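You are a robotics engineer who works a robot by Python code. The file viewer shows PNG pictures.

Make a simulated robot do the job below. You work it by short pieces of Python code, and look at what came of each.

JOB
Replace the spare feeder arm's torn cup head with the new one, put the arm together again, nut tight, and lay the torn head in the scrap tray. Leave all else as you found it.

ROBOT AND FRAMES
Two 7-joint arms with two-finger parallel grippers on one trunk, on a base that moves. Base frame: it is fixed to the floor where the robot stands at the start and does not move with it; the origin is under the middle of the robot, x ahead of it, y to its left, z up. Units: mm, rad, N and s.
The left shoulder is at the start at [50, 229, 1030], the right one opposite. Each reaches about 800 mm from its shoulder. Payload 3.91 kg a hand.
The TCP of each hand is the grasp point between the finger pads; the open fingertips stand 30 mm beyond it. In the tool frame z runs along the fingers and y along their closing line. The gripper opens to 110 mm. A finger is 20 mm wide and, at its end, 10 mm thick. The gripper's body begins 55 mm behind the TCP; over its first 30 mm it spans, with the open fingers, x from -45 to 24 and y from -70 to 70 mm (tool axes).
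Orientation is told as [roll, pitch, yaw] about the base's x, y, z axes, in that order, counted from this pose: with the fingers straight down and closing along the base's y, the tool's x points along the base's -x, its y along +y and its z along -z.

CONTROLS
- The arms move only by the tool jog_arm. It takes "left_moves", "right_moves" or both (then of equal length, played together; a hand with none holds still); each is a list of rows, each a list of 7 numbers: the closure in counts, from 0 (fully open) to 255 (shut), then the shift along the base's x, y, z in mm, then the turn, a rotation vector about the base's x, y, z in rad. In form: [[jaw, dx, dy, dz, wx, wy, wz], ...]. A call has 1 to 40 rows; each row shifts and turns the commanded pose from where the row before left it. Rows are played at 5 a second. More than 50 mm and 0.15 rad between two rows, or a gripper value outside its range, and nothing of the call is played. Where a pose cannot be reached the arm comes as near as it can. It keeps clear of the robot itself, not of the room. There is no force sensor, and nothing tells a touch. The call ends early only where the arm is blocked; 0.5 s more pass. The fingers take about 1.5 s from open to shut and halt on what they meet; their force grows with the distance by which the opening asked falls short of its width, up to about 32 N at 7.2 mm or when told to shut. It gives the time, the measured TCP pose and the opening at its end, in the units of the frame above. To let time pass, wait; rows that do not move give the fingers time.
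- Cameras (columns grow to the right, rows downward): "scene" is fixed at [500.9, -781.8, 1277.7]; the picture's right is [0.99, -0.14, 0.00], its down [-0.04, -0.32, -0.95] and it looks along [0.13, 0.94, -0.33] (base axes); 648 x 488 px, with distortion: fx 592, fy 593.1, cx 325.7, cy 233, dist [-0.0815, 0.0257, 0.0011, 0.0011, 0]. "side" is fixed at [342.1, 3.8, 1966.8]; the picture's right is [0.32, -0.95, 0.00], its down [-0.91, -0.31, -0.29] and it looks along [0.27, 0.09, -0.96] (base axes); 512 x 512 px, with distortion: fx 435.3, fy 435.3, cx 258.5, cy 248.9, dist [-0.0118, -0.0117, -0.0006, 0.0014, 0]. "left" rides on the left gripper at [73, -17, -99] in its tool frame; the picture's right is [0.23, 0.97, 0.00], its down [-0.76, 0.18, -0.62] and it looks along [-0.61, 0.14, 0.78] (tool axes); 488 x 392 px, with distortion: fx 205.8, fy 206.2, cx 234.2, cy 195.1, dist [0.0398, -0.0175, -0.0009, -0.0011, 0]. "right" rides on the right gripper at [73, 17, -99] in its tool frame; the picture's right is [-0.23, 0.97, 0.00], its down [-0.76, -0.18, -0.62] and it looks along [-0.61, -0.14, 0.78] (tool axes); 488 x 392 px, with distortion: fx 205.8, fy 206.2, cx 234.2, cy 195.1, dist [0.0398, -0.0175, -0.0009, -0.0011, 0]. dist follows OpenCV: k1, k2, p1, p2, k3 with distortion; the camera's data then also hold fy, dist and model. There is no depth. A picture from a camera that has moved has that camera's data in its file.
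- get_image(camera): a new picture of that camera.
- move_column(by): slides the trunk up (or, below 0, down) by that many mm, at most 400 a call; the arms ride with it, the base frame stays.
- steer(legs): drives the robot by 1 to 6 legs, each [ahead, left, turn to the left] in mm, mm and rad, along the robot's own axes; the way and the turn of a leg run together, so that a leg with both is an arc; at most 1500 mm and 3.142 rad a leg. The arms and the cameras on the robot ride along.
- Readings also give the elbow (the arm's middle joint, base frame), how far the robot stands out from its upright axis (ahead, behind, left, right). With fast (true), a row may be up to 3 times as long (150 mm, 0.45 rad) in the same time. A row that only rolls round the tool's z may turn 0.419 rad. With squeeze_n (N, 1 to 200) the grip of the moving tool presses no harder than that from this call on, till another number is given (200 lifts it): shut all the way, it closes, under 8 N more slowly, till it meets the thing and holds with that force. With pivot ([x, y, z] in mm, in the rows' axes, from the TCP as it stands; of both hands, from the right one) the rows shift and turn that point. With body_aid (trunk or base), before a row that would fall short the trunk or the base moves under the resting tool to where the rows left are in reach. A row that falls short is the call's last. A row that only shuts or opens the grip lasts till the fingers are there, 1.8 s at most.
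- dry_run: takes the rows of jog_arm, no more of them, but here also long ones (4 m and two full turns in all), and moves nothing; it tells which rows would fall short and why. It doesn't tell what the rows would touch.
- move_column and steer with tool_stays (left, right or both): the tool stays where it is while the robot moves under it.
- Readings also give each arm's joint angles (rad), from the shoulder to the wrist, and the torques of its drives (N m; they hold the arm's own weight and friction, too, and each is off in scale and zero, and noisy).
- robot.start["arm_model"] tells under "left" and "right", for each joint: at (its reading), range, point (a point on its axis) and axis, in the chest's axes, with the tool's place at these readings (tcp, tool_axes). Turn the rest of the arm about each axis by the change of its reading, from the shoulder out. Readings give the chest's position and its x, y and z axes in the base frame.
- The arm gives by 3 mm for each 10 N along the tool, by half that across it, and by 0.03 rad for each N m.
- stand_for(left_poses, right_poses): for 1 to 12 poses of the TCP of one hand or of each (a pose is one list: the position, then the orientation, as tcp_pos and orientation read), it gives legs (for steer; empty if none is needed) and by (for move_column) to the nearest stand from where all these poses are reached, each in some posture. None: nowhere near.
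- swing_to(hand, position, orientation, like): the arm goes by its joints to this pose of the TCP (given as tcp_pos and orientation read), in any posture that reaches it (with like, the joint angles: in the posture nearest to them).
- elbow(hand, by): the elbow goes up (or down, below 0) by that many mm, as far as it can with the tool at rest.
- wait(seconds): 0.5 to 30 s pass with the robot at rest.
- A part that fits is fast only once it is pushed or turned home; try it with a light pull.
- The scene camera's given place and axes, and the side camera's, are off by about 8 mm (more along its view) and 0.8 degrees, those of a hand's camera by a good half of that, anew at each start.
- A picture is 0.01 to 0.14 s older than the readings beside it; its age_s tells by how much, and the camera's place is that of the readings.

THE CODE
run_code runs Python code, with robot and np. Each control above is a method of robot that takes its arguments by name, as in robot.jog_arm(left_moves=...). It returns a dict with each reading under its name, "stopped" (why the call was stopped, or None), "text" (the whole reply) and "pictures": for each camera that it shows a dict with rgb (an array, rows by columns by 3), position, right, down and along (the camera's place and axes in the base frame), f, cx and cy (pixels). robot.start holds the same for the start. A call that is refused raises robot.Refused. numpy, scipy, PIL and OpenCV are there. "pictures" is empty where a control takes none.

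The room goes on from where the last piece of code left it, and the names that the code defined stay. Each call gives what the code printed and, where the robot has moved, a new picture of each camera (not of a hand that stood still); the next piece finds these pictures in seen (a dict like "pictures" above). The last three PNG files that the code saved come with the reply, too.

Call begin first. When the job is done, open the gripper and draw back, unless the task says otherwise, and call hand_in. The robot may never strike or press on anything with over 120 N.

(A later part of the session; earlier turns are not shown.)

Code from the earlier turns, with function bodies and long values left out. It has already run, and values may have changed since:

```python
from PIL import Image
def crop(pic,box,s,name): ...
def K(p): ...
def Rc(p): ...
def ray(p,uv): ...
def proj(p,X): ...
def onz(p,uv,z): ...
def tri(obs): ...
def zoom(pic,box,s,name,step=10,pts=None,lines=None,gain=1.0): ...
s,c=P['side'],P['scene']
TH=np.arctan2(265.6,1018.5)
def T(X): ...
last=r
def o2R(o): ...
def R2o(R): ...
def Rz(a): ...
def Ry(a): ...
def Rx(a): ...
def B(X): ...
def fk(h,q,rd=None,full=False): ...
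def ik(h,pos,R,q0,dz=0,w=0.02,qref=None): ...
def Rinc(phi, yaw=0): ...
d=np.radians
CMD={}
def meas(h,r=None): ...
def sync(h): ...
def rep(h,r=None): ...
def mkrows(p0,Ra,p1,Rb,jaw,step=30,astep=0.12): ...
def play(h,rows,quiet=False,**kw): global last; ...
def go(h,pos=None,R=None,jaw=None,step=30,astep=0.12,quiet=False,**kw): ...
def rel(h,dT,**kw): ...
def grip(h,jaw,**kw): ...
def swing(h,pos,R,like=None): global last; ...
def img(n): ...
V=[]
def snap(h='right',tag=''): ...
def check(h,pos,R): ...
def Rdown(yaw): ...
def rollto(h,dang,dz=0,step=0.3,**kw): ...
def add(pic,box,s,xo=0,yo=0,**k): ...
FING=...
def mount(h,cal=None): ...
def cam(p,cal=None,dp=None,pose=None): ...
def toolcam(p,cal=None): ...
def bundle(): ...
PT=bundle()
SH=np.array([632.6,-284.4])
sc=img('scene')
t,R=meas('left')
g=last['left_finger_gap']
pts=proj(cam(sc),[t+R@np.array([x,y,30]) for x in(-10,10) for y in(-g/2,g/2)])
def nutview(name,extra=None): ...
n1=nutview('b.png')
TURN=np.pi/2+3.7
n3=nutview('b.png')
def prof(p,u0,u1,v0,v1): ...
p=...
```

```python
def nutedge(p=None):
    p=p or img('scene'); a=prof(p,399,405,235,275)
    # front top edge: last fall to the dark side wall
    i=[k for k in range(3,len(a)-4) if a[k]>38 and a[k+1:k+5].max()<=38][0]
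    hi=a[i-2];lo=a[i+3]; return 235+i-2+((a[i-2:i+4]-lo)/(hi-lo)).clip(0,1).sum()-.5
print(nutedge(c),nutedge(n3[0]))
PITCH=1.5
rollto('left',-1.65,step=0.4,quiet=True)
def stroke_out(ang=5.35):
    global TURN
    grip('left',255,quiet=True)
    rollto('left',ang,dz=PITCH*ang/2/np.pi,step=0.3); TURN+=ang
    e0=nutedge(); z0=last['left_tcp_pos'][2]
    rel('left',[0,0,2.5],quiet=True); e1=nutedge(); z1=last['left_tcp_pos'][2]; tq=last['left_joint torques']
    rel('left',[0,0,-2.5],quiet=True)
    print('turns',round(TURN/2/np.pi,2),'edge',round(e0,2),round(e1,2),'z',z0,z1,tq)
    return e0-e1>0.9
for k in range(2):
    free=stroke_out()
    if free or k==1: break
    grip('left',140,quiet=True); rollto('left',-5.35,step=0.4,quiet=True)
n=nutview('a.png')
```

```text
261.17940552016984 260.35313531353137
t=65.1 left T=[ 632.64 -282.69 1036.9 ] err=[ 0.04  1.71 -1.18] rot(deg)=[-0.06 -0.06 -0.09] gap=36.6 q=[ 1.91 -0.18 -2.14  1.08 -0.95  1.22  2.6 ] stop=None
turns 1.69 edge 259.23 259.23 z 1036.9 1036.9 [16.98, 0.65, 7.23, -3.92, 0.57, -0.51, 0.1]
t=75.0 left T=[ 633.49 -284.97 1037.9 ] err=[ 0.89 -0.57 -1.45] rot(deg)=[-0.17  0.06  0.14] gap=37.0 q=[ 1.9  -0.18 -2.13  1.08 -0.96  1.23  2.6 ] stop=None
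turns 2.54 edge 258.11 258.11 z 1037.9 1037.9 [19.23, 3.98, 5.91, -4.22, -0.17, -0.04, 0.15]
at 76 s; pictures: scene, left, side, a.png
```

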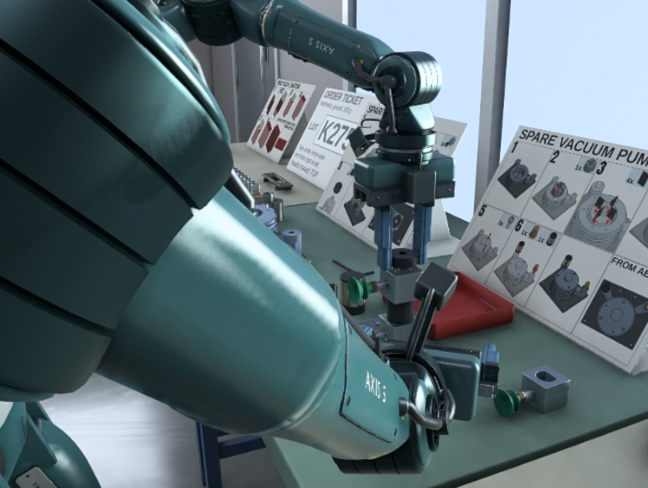

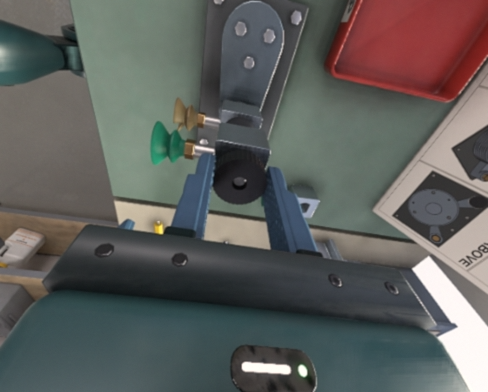

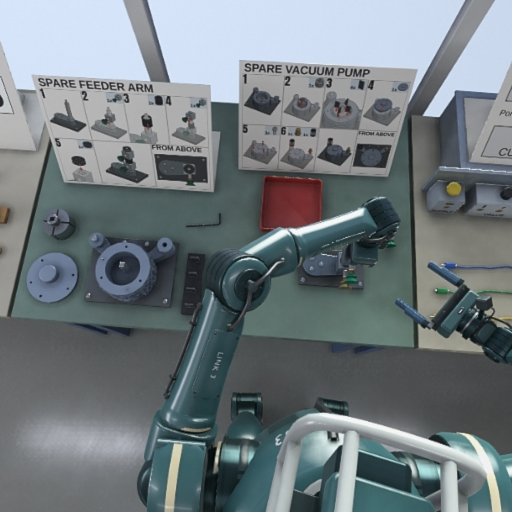

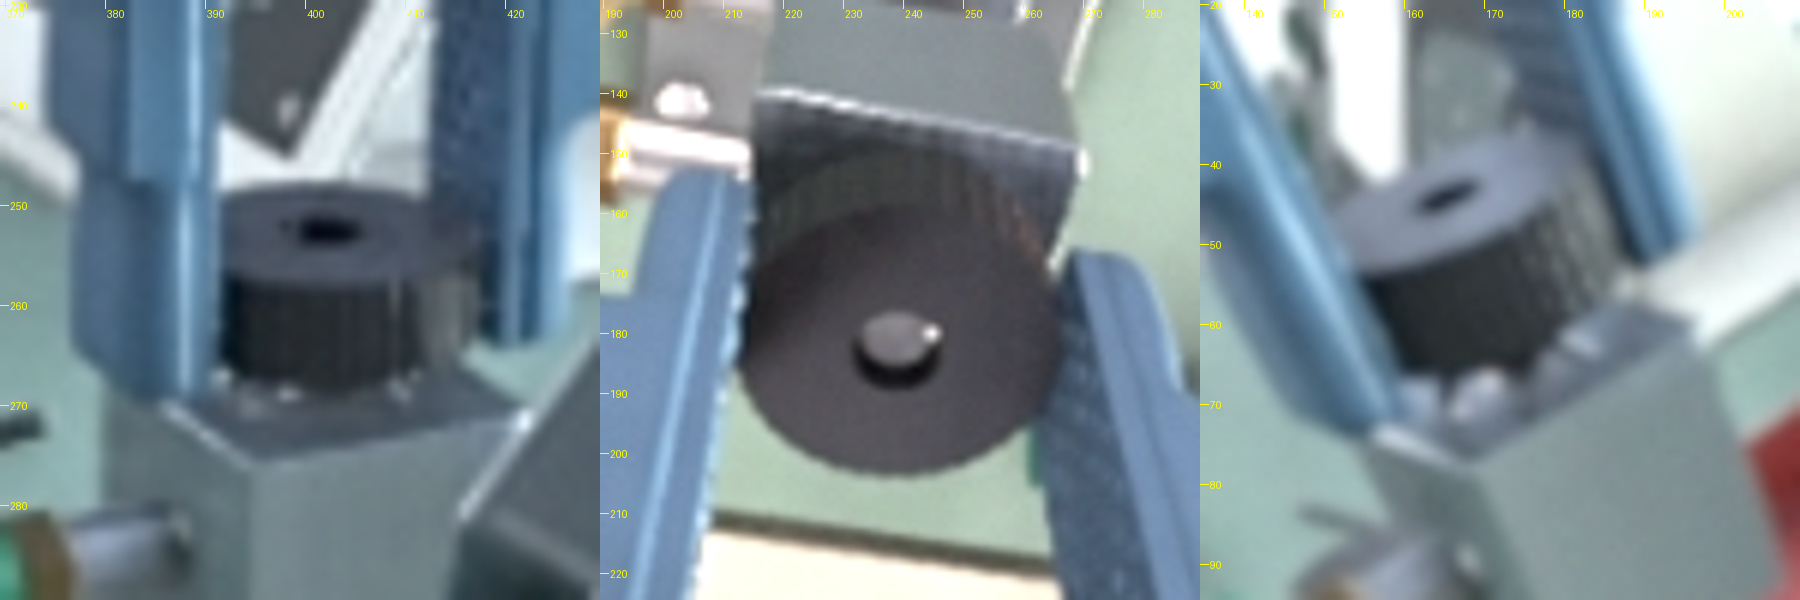

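```python
PITCH=1.7
for k in range(3):
    grip('left',140,quiet=True); rollto('left',-5.35,step=0.4,quiet=True)
    free=stroke_out()
    if free: break
print(free)
n=nutview('a.png')
```

```text
t=84.3 left T=[ 632.12 -283.89 1040.7 ] err=[-0.48  0.51 -0.1 ] rot(deg)=[-0.23  0.06 -0.09] gap=37.2 q=[ 1.9  -0.18 -2.12  1.08 -0.96  1.23  2.6 ] stop=None
turns 3.39 edge 257.09 257.06 z 1040.7 1040.7 [18.14, 4.33, 4.62, -3.56, -0.22, 0.4, 0.18]
t=93.7 left T=[ 631.87 -284.86 1042.4 ] err=[-0.73 -0.46  0.15] rot(deg)=[ 0.05 -0.23 -0.09] gap=36.7 q=[ 1.89 -0.17 -2.09  1.08 -1.    1.25  2.62] stop=None
turns 4.24 edge 255.92 253.6 z 1042.4 1045.2 [15.46, 2.79, 5.13, -3.1, -0.02, -0.07, 0.15]
True
at 95 s; pictures: scene, left, side, a.png
```

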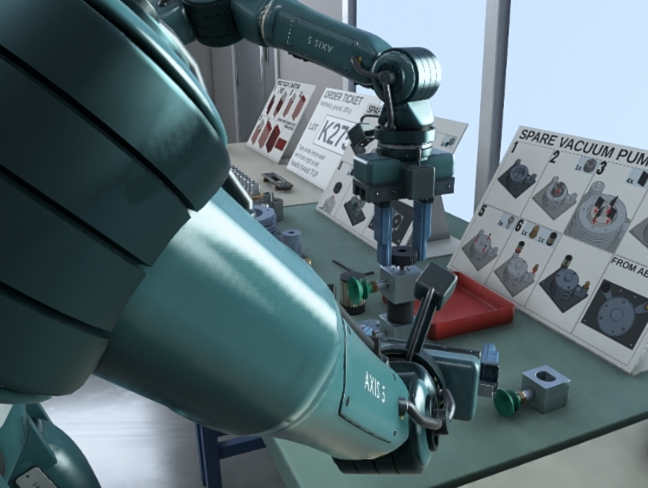

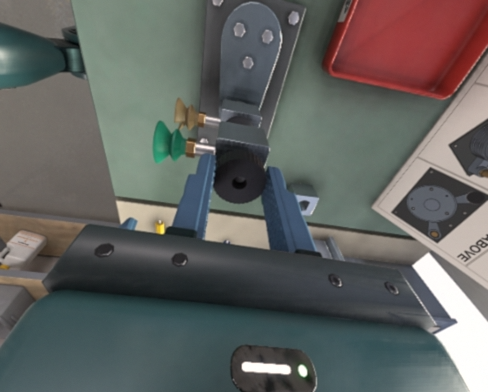

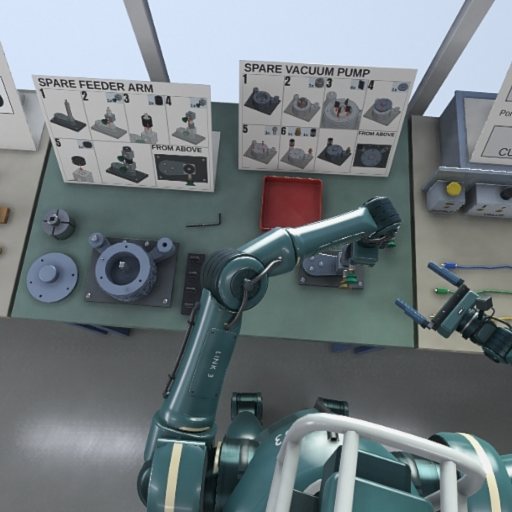

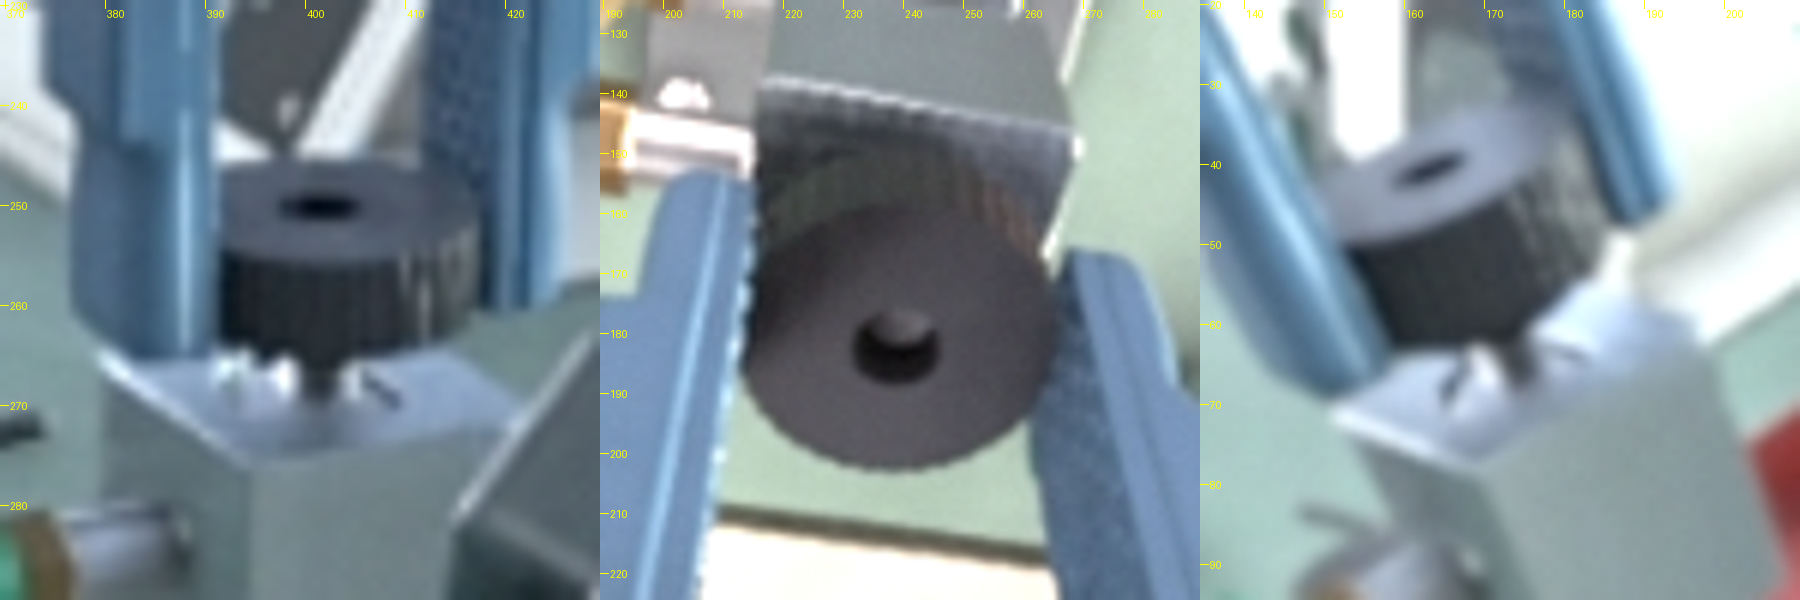

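```python
NUT_POSE=CMD['left']; NUT_MEAS=meas('left'); NUT_Q=last['left_joint angles']; NREF={0:n}
print(T(NUT_POSE[0]))
rel('left',[0,0,6],step=3); NREF[6]=nutview('a.png')
rel('left',[0,0,6],step=3); NREF[12]=nutview('a.png')
rel('left',[0,0,18],step=6); NREF[30]=nutview('b.png')
rel('left',[0,0,70])
p=snap('left'); zoom(p,(180,80,300,210),8,'c.png',gain=1.2)
```

```text
[ 632.6  -284.4  1042.25]
t=95.5 left T=[ 630.96 -283.18 1049.4 ] err=[-1.64  1.22  1.15] rot(deg)=[ 0.11 -0.18 -0.37] gap=36.7 q=[ 1.9  -0.17 -2.08  1.09 -1.    1.26  2.61] stop=None
t=96.2 left T=[ 631.94 -284.57 1055.6 ] err=[-0.66 -0.17  1.35] rot(deg)=[ 0.11 -0.12 -0.49] gap=36.7 q=[ 1.9  -0.17 -2.07  1.07 -0.99  1.28  2.61] stop=None
t=97.2 left T=[ 632.03 -283.46 1072.1 ] err=[-0.57  0.94 -0.15] rot(deg)=[ 0.11 -0.12 -0.37] gap=36.7 q=[ 1.96 -0.17 -2.08  1.07 -0.94  1.3   2.59] stop=None
t=98.4 left T=[ 632.23 -285.06 1143.9 ] err=[-0.37 -0.66  1.65] rot(deg)=[ 0.11 -0.12 -0.49] gap=36.7 q=[ 2.05 -0.17 -2.01  1.   -0.89  1.44  2.55] stop=None
at 98 s; pictures: scene, left, side, a.png, b.png, c.png
```

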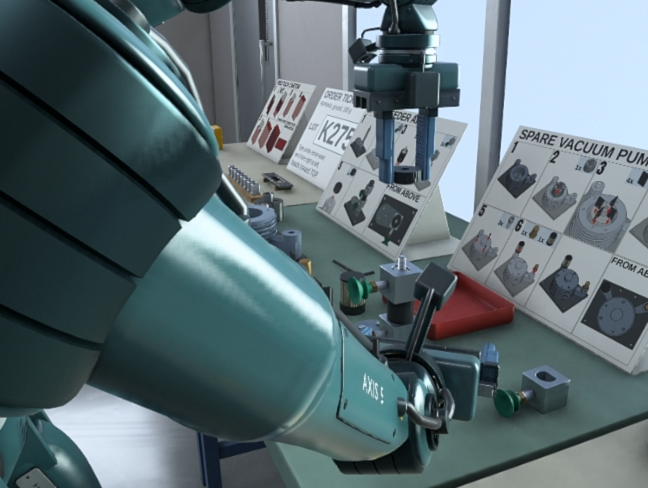

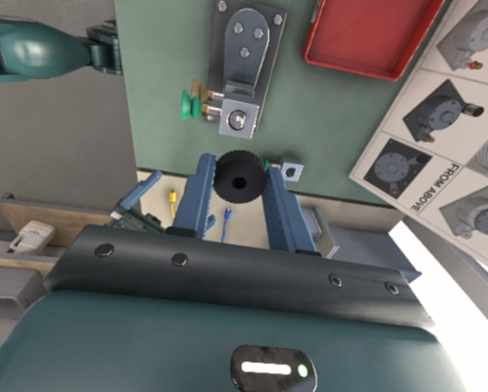

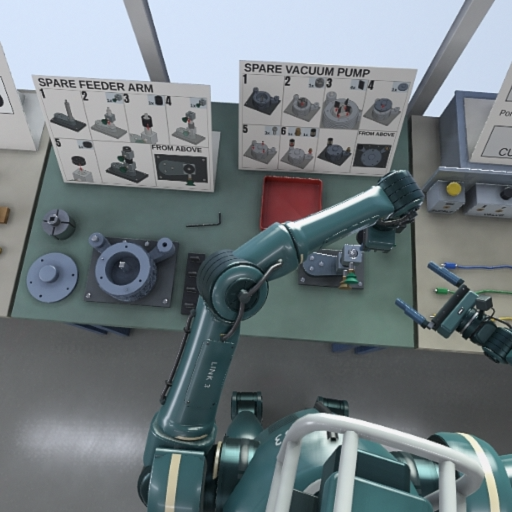

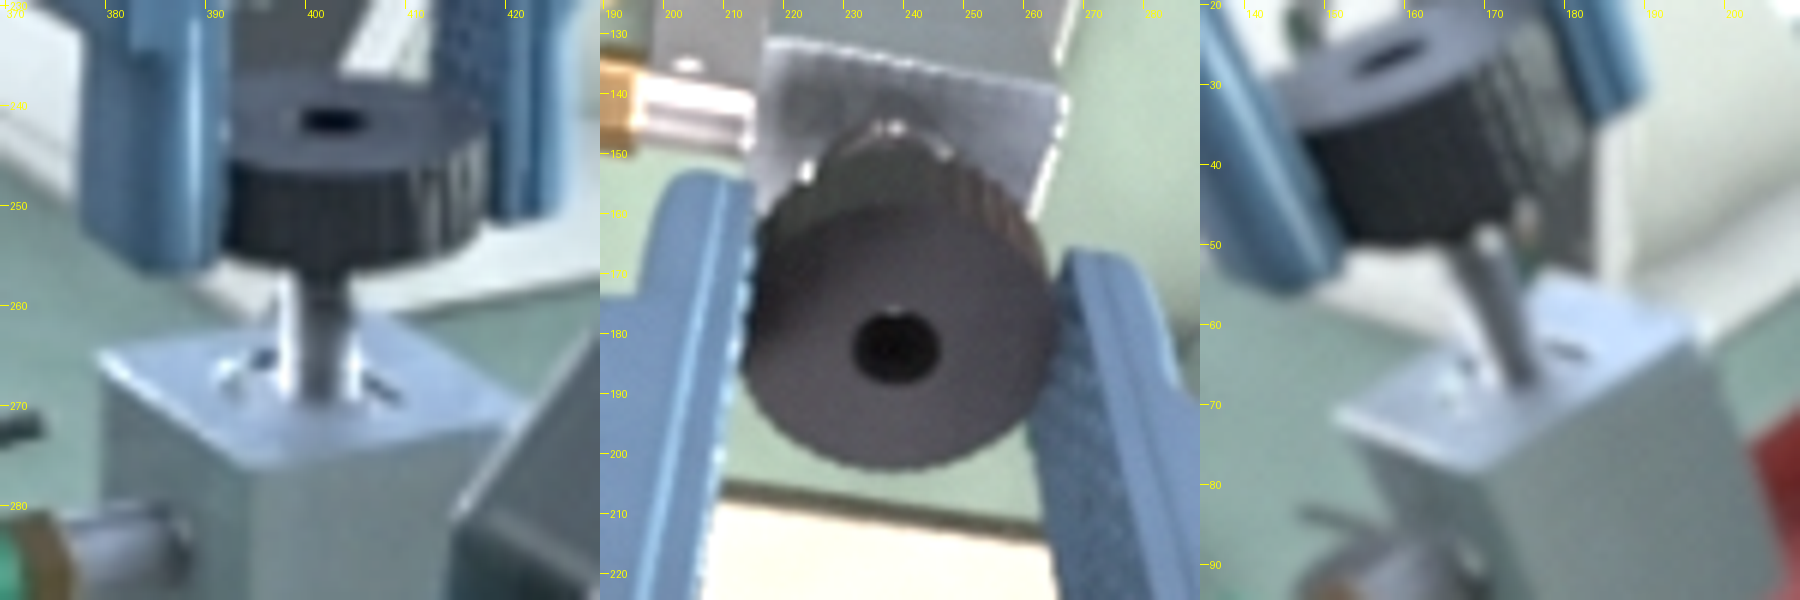

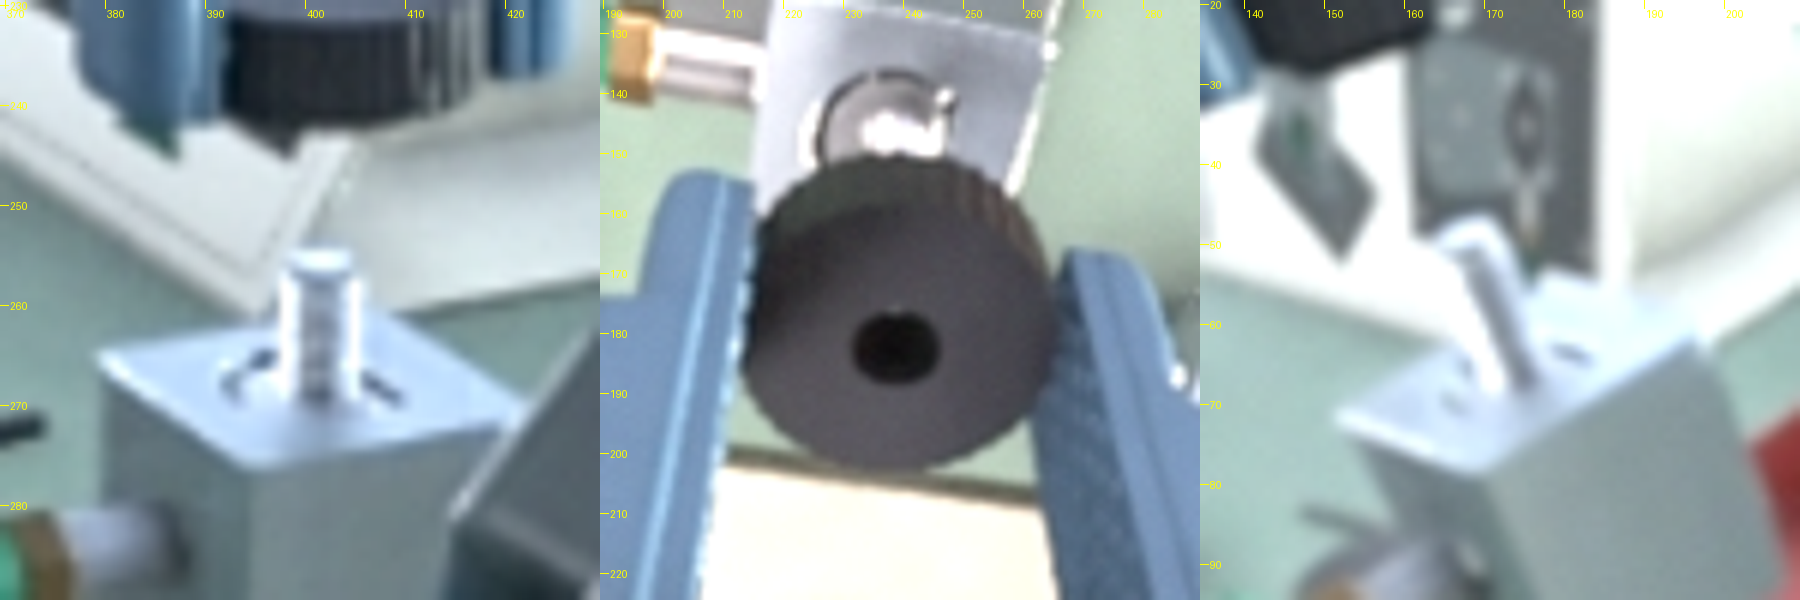

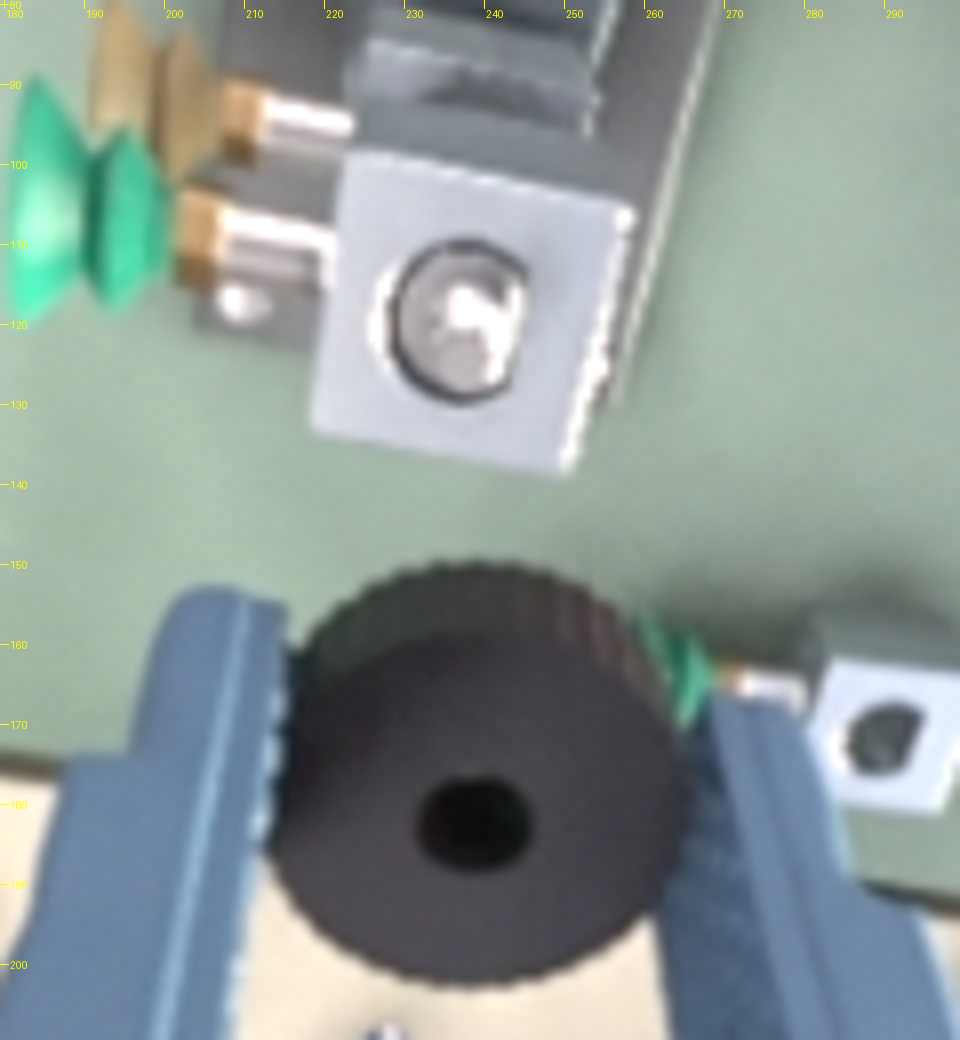

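```python
go('left',B([600,-20,1220]))
rows=mkrows(*CMD['right'],B([570,-500,1160]),CMD['right'][1],0)
print(robot.dry_run(right_moves=[[int(x[0])]+[float(y) for y in x[1:]] for x in rows])['text'])
go('right',B([570,-500,1160]))
print(last['text'])
```

```text
t=100.8 left T=[ 598.55  -17.92 1219.9 ] err=[-1.45  2.08 -0.1 ] rot(deg)=[-0.   -0.11 -0.37] gap=36.7 q=[ 2.35  0.61 -2.09  1.62 -0.96  1.54  2.37] stop=None
every row is in reach
t=102.6 right T=[ 568.81 -498.15 1161.7 ] err=[-1.19  1.85  1.7 ] rot(deg)=[0.05 0.23 0.08] gap=110.1 q=[ 0.01  2.08 -0.43  2.1   0.73  0.59 -2.24] stop=None
time: 102.6
left_tcp_pos: [584.1, 133.3, 1222.3]
left_orientation: [0.003, 0.002, -1.353]
left_finger_gap: 36.7
left_joint angles: [2.351, 0.604, -2.086, 1.618, -0.956, 1.541, 2.372]
left_joint torques: [12.45, -2.11, 5.94, -2.77, -0.01, -0.2, 0.13]
left_elbow: [324.1, 281.5, 1406.2]
right_tcp_pos: [676.1, -338.5, 1161.7]
right_orientation: [-0.014, 1.307, -2.026]
right_finger_gap: 110.1
right_joint angles: [0.005, 2.075, -0.429, 2.096, 0.73, 0.593, -2.243]
right_joint torques: [8.38, 9.97, 5.42, -2.42, 0.32, 0.84, -0.08]
right_elbow: [373.2, -628.0, 1373.4]
right joints allow a turn about the tool's z of: [5.585, -1.571]
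trunk travel left (down, up): [-449.0, 54.0]
robot x, y, heading: [184.2, -157.7, 0.254]
stands out: [516.0, 295.0, 464.0, 572.0]
chest position: [183.1, -155.3, 1228.9]
chest axes: [[0.9684, 0.2494, 0.0], [-0.2494, 0.9684, 0.0001], [0.0, -0.0001, 1.0]]
at 103 s; pictures: scene, right, left, side
```

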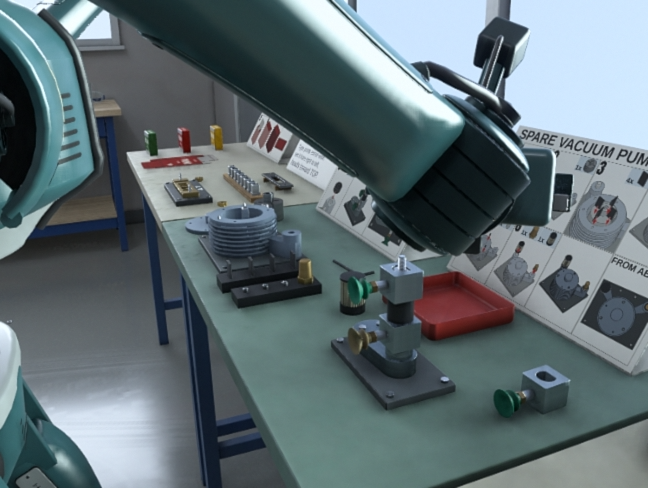

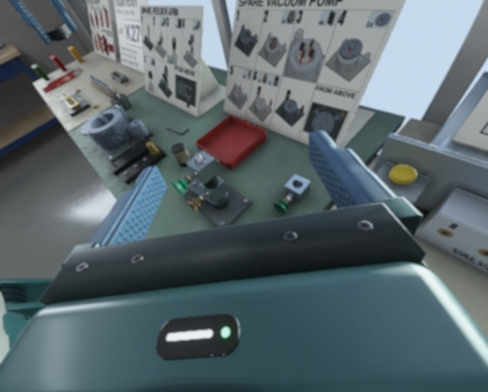

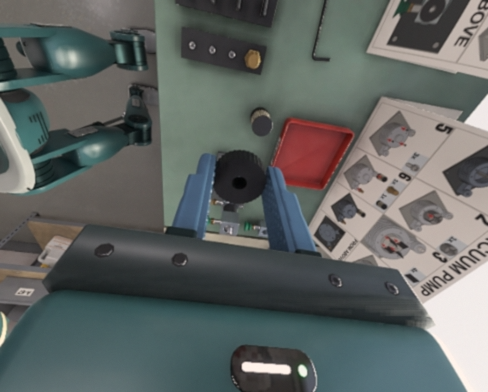

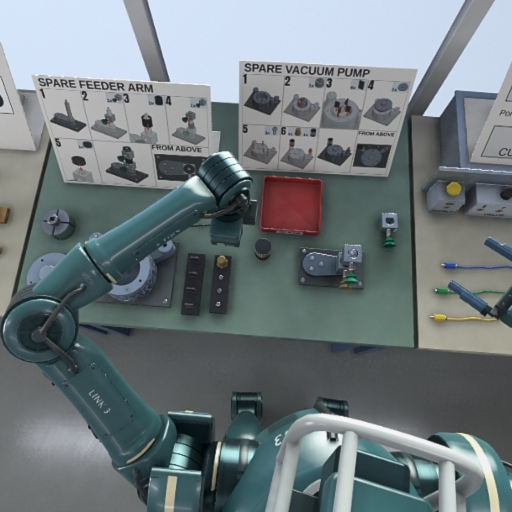

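```python
def px(box,s,x,y,xo=0): return (box[0]+(x-xo)/s-.5,box[1]+y/s-.5)
for xy in((400,178),(573,225)): print('lip',T(onz(cam(V[7]),px((130,0),4,*xy),984)))
for xy in((1018,442),(1012,590)): print('lip',T(onz(cam(V[10]),px((130,0),4,*xy,880),984)))
print('tray corner BR',T(tri([(cam(V[1]),px((120,40),5,380,190)),(cam(V[3]),px((140,40),5,755,183)),(cam(V[2]),px((140,40),5,728,320))])[0]))
for xy in((18,290),(380,190),(437,540),(36,628)): print('tray',T(onz(cam(V[1]),px((120,40),5,*xy),872)))
print('table',T(tri([(cam(c),px((470,340),8,585,595)),(cam(V[3]),px((140,40),5,1150,612))])[0]))
for n,uv in dict(tr=(413,347),tbr=(411,116),filt=(262,246),boardR=(387,176),boardL=(238,169)).items(): print(n,T(onz(cam(s),uv,846)))
PHI=d(50); RG=Rinc(PHI,d(0.3))
pos=B([610,-330,1150]);q,e=ik('right',pos,RG,[1.6,0.5,-1.6,2.0,0.8,-1.5,-1.5]);print(q,e)
swing('right',pos,RG,like=q)
```

```text
lip [ 567.75 -301.03  984.  ]
lip [ 567.74 -267.48  984.  ]
lip [ 567.87 -269.34  984.  ]
lip [ 566.66 -305.27  984.  ]
tray corner BR [ 868.75 -221.68  878.48]
tray [872.36 -63.69 872.  ]
tray [ 874.2  -220.01  872.  ]
tray [ 726.54 -223.97  872.  ]
tray [725.85 -63.27 872.  ]
table [ 750.94 -425.5   848.46]
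tr [ 444.49 -473.7   846.  ]
tbr [1116.9  -484.59  846.  ]
filt [679.95 -75.12 846.  ]
boardR [ 914.48 -411.77  846.  ]
boardL [902.74  10.09 846.  ]
[ 1.72  0.75 -1.49  2.16  1.07 -1.54 -1.74] 0.01355754534913985
t=106.4 right T=[ 609.61 -329.8  1149.3 ] err=[-0.39  0.2  -0.7 ] rot(deg)=[0.13 0.07 0.13] gap=110.1 q=[ 1.68  0.75 -1.45  2.17  1.06 -1.56 -1.76] stop=None
at 106 s; pictures: scene, right, side
```

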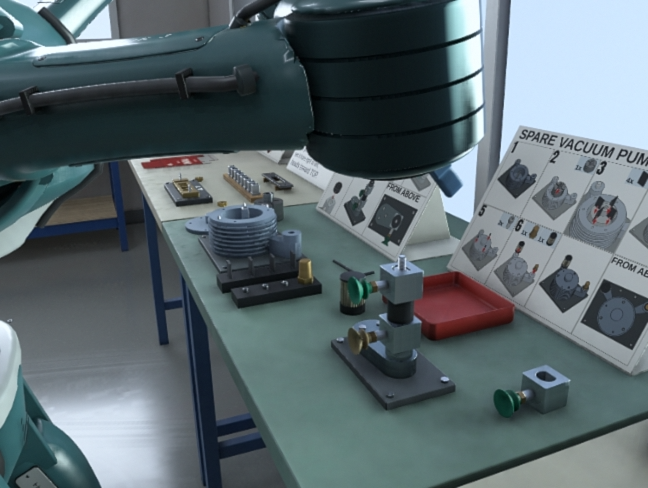

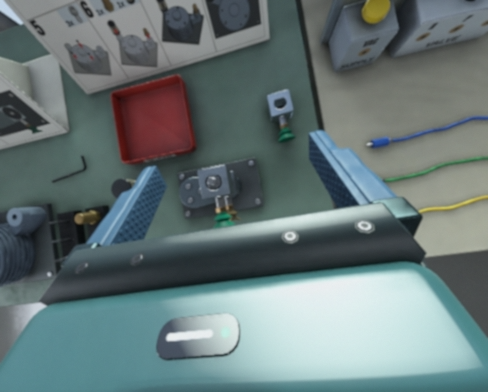

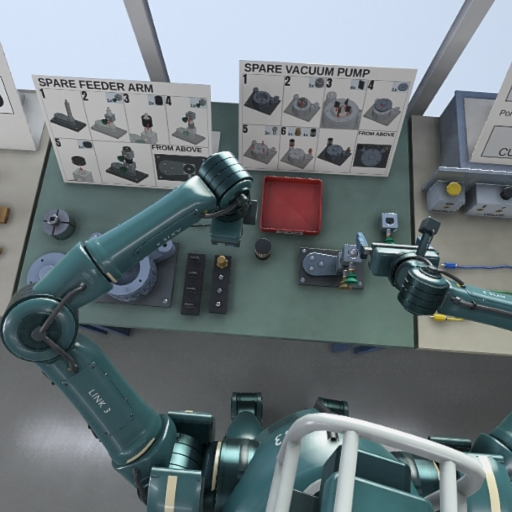

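```python
def sq(cen,yaw=0,w=20):
    return np.array([B(cen)+Rz(TH+yaw)@np.array([a*w,b*w,0]) for a,b in((-1,1),(-1,-1),(1,-1),(1,1),(-1,1))])
def circ(cen,r,n=40): return np.array([B(cen)+r*np.array([np.cos(a),np.sin(a),0]) for a in np.linspace(0,2*np.pi,n)])
def dense(L,n=6): return np.concatenate([np.linspace(L[i],L[i+1],n) for i in range(len(L)-1)])
def ov(p,name,box=(180,130,290,240),s=8,L=(),pts=None,gain=1.1):
    C=cam(p); return zoom(p,box,s,name,lines=[proj(C,dense(l)) for l in L],pts=None if pts is None else proj(C,pts),gain=gain)
go('right',B([SH[0]-11,SH[1],1060]),RG,jaw=90)
p=snap(); ov(p,'a.png',L=[sq([*SH,1003],d(.3))],pts=[B([*SH,1018.4])])
go('right',B([SH[0]-11,SH[1],1001]),RG,step=15)
p=snap(); ov(p,'b.png',box=(160,120,310,240),s=7,L=[sq([*SH,1003],d(.3))],pts=[B([*SH,1018.4])])
```

```text
t=107.7 right T=[ 621.61 -284.15 1060.1 ] err=[0.01 0.25 0.1 ] rot(deg)=[ 0.04  0.01 -0.01] gap=70.8 q=[ 1.52  0.59 -1.6   2.08  0.81 -1.49 -1.62] stop=None
t=108.8 right T=[ 622.49 -283.97 1001.  ] err=[0.89 0.43 0.  ] rot(deg)=[ 0.04  0.01 -0.01] gap=70.8 q=[ 1.43  0.58 -1.7   2.05  0.67 -1.42 -1.56] stop=None
at 109 s; pictures: scene, right, side, a.png, b.png
```

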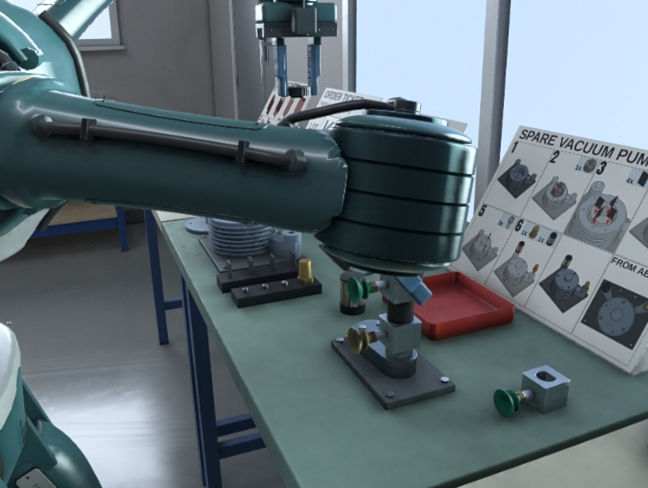

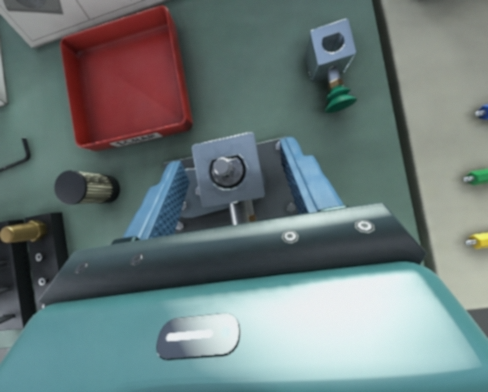

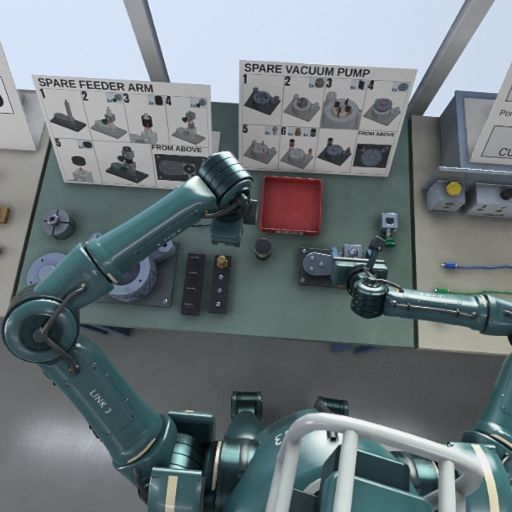

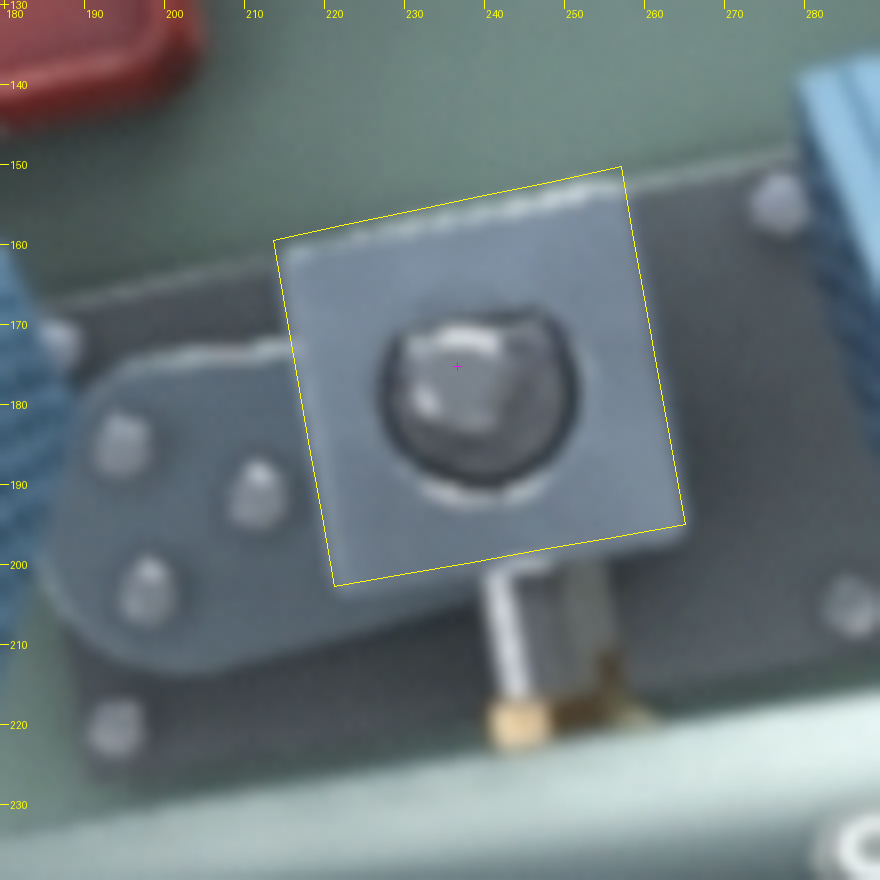

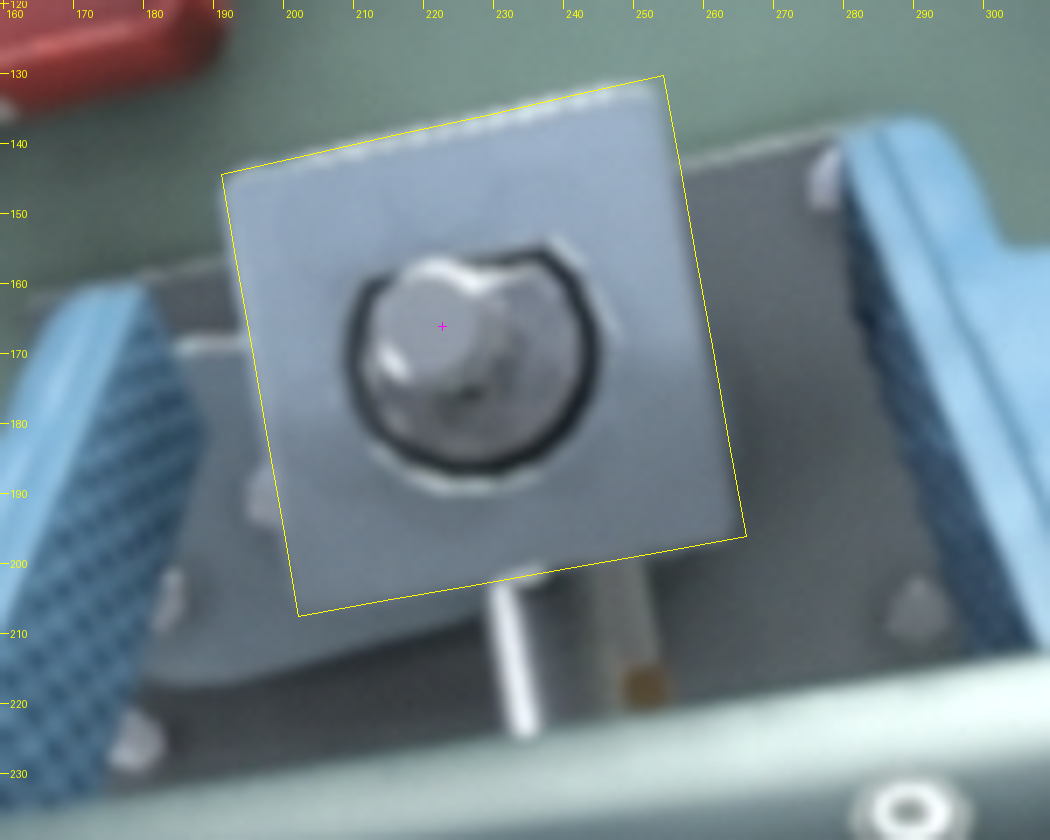

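```python
UP_POSE=CMD['right']
grip('right',255)
UREF={}
def hv(name=None,box=(170,115,290,235),s=7):
    p=snap(); im=zoom(p,box,s,name,gain=1.15); return p,im
def mont(ims,name):
    W=Image.new('RGB',(sum(i.width for i in ims),max(i.height for i in ims)));x=0
    for i in ims: W.paste(i,(x,0)); x+=i.width
    W.save(name)
ims=[]
UREF[0],im=hv(s=5); ims.append(im)
rel('right',[0,0,10],step=3); UREF[10],im=hv(s=5); ims.append(im); print(last['right_joint torques'])
rel('right',[0,0,20],step=4); UREF[30],im=hv(s=5); ims.append(im); print(last['right_joint torques'])
mont(ims,'a.png')
```

```text
t=110.1 right T=[ 622.54 -283.77 1000.9 ] err=[ 0.94  0.63 -0.1 ] rot(deg)=[0.13 0.12 0.01] gap=39.8 q=[ 1.43  0.58 -1.7   2.05  0.67 -1.42 -1.56] stop=None
t=111.2 right T=[ 622.37 -283.63 1009.3 ] err=[ 0.77  0.77 -1.7 ] rot(deg)=[ 0.04  0.07 -0.12] gap=39.8 q=[ 1.45  0.58 -1.68  2.05  0.69 -1.43 -1.57] stop=None
[16.63, -1.2, 7.27, 1.14, -0.35, -0.03, -0.14]
t=112.6 right T=[ 621.38 -285.85 1029.5 ] err=[-0.22 -1.45 -1.5 ] rot(deg)=[-0.    0.06 -0.16] gap=39.8 q=[ 1.48  0.58 -1.66  2.07  0.74 -1.45 -1.58] stop=None
[16.0, -1.08, 6.92, 0.82, -0.53, 0.04, -0.1]
at 113 s; pictures: scene, right, side, a.png
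```

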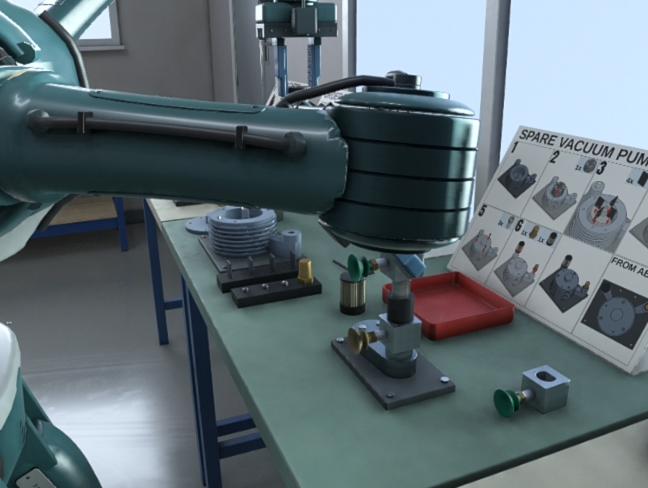

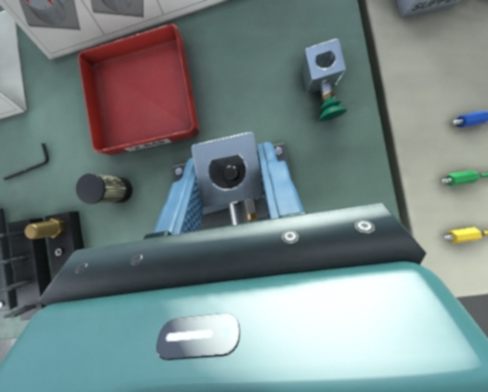

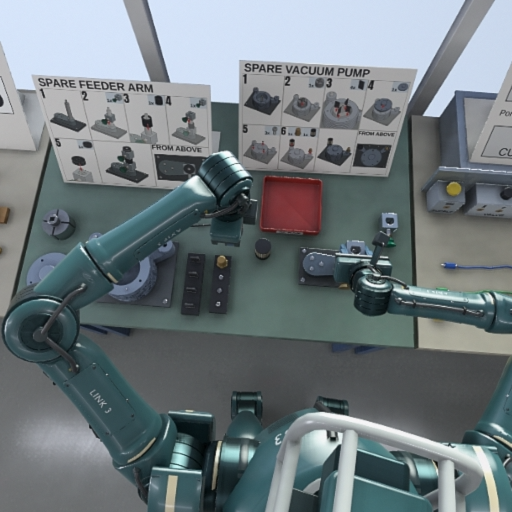

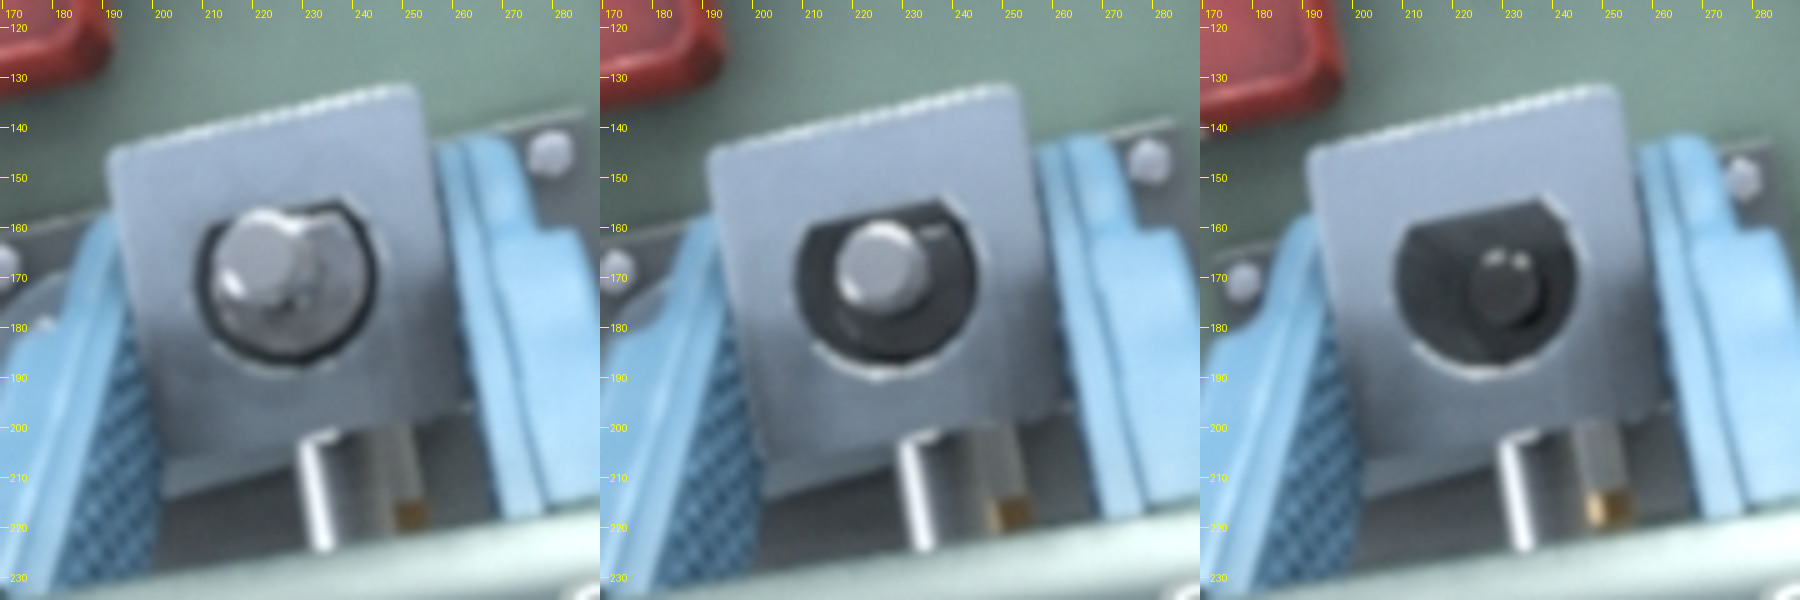

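```python
ims=[];USC={30:img('scene')}
rel('right',[0,0,6],step=3); UREF[36],im=hv(s=5); ims.append(im); USC[36]=img('scene')
rel('right',[0,0,6],step=3); UREF[42],im=hv(s=5); ims.append(im); USC[42]=img('scene')
rel('right',[0,0,18],step=5); UREF[60],im=hv(s=5); ims.append(im); USC[60]=img('scene')
mont(ims,'a.png')
mont([zoom(USC[k],(350,220,440,330),6,None,gain=1.2) for k in(36,42,60)],'b.png')
```

```text
t=113.2 right T=[ 620.95 -284.7  1036.  ] err=[-0.65 -0.3  -1.  ] rot(deg)=[ 0.04  0.07 -0.12] gap=39.8 q=[ 1.49  0.58 -1.64  2.07  0.76 -1.46 -1.59] stop=None
t=113.9 right T=[ 622.64 -283.8  1042.4 ] err=[ 1.04  0.6  -0.6 ] rot(deg)=[ 0.04  0.07 -0.12] gap=39.8 q=[ 1.5   0.59 -1.63  2.08  0.78 -1.47 -1.6 ] stop=None
t=115.0 right T=[ 622.01 -283.84 1061.2 ] err=[0.41 0.56 0.2 ] rot(deg)=[0.13 0.01 0.07] gap=39.8 q=[ 1.54  0.59 -1.6   2.08  0.82 -1.49 -1.61] stop=None
at 115 s; pictures: scene, right, side, a.png, b.png
```

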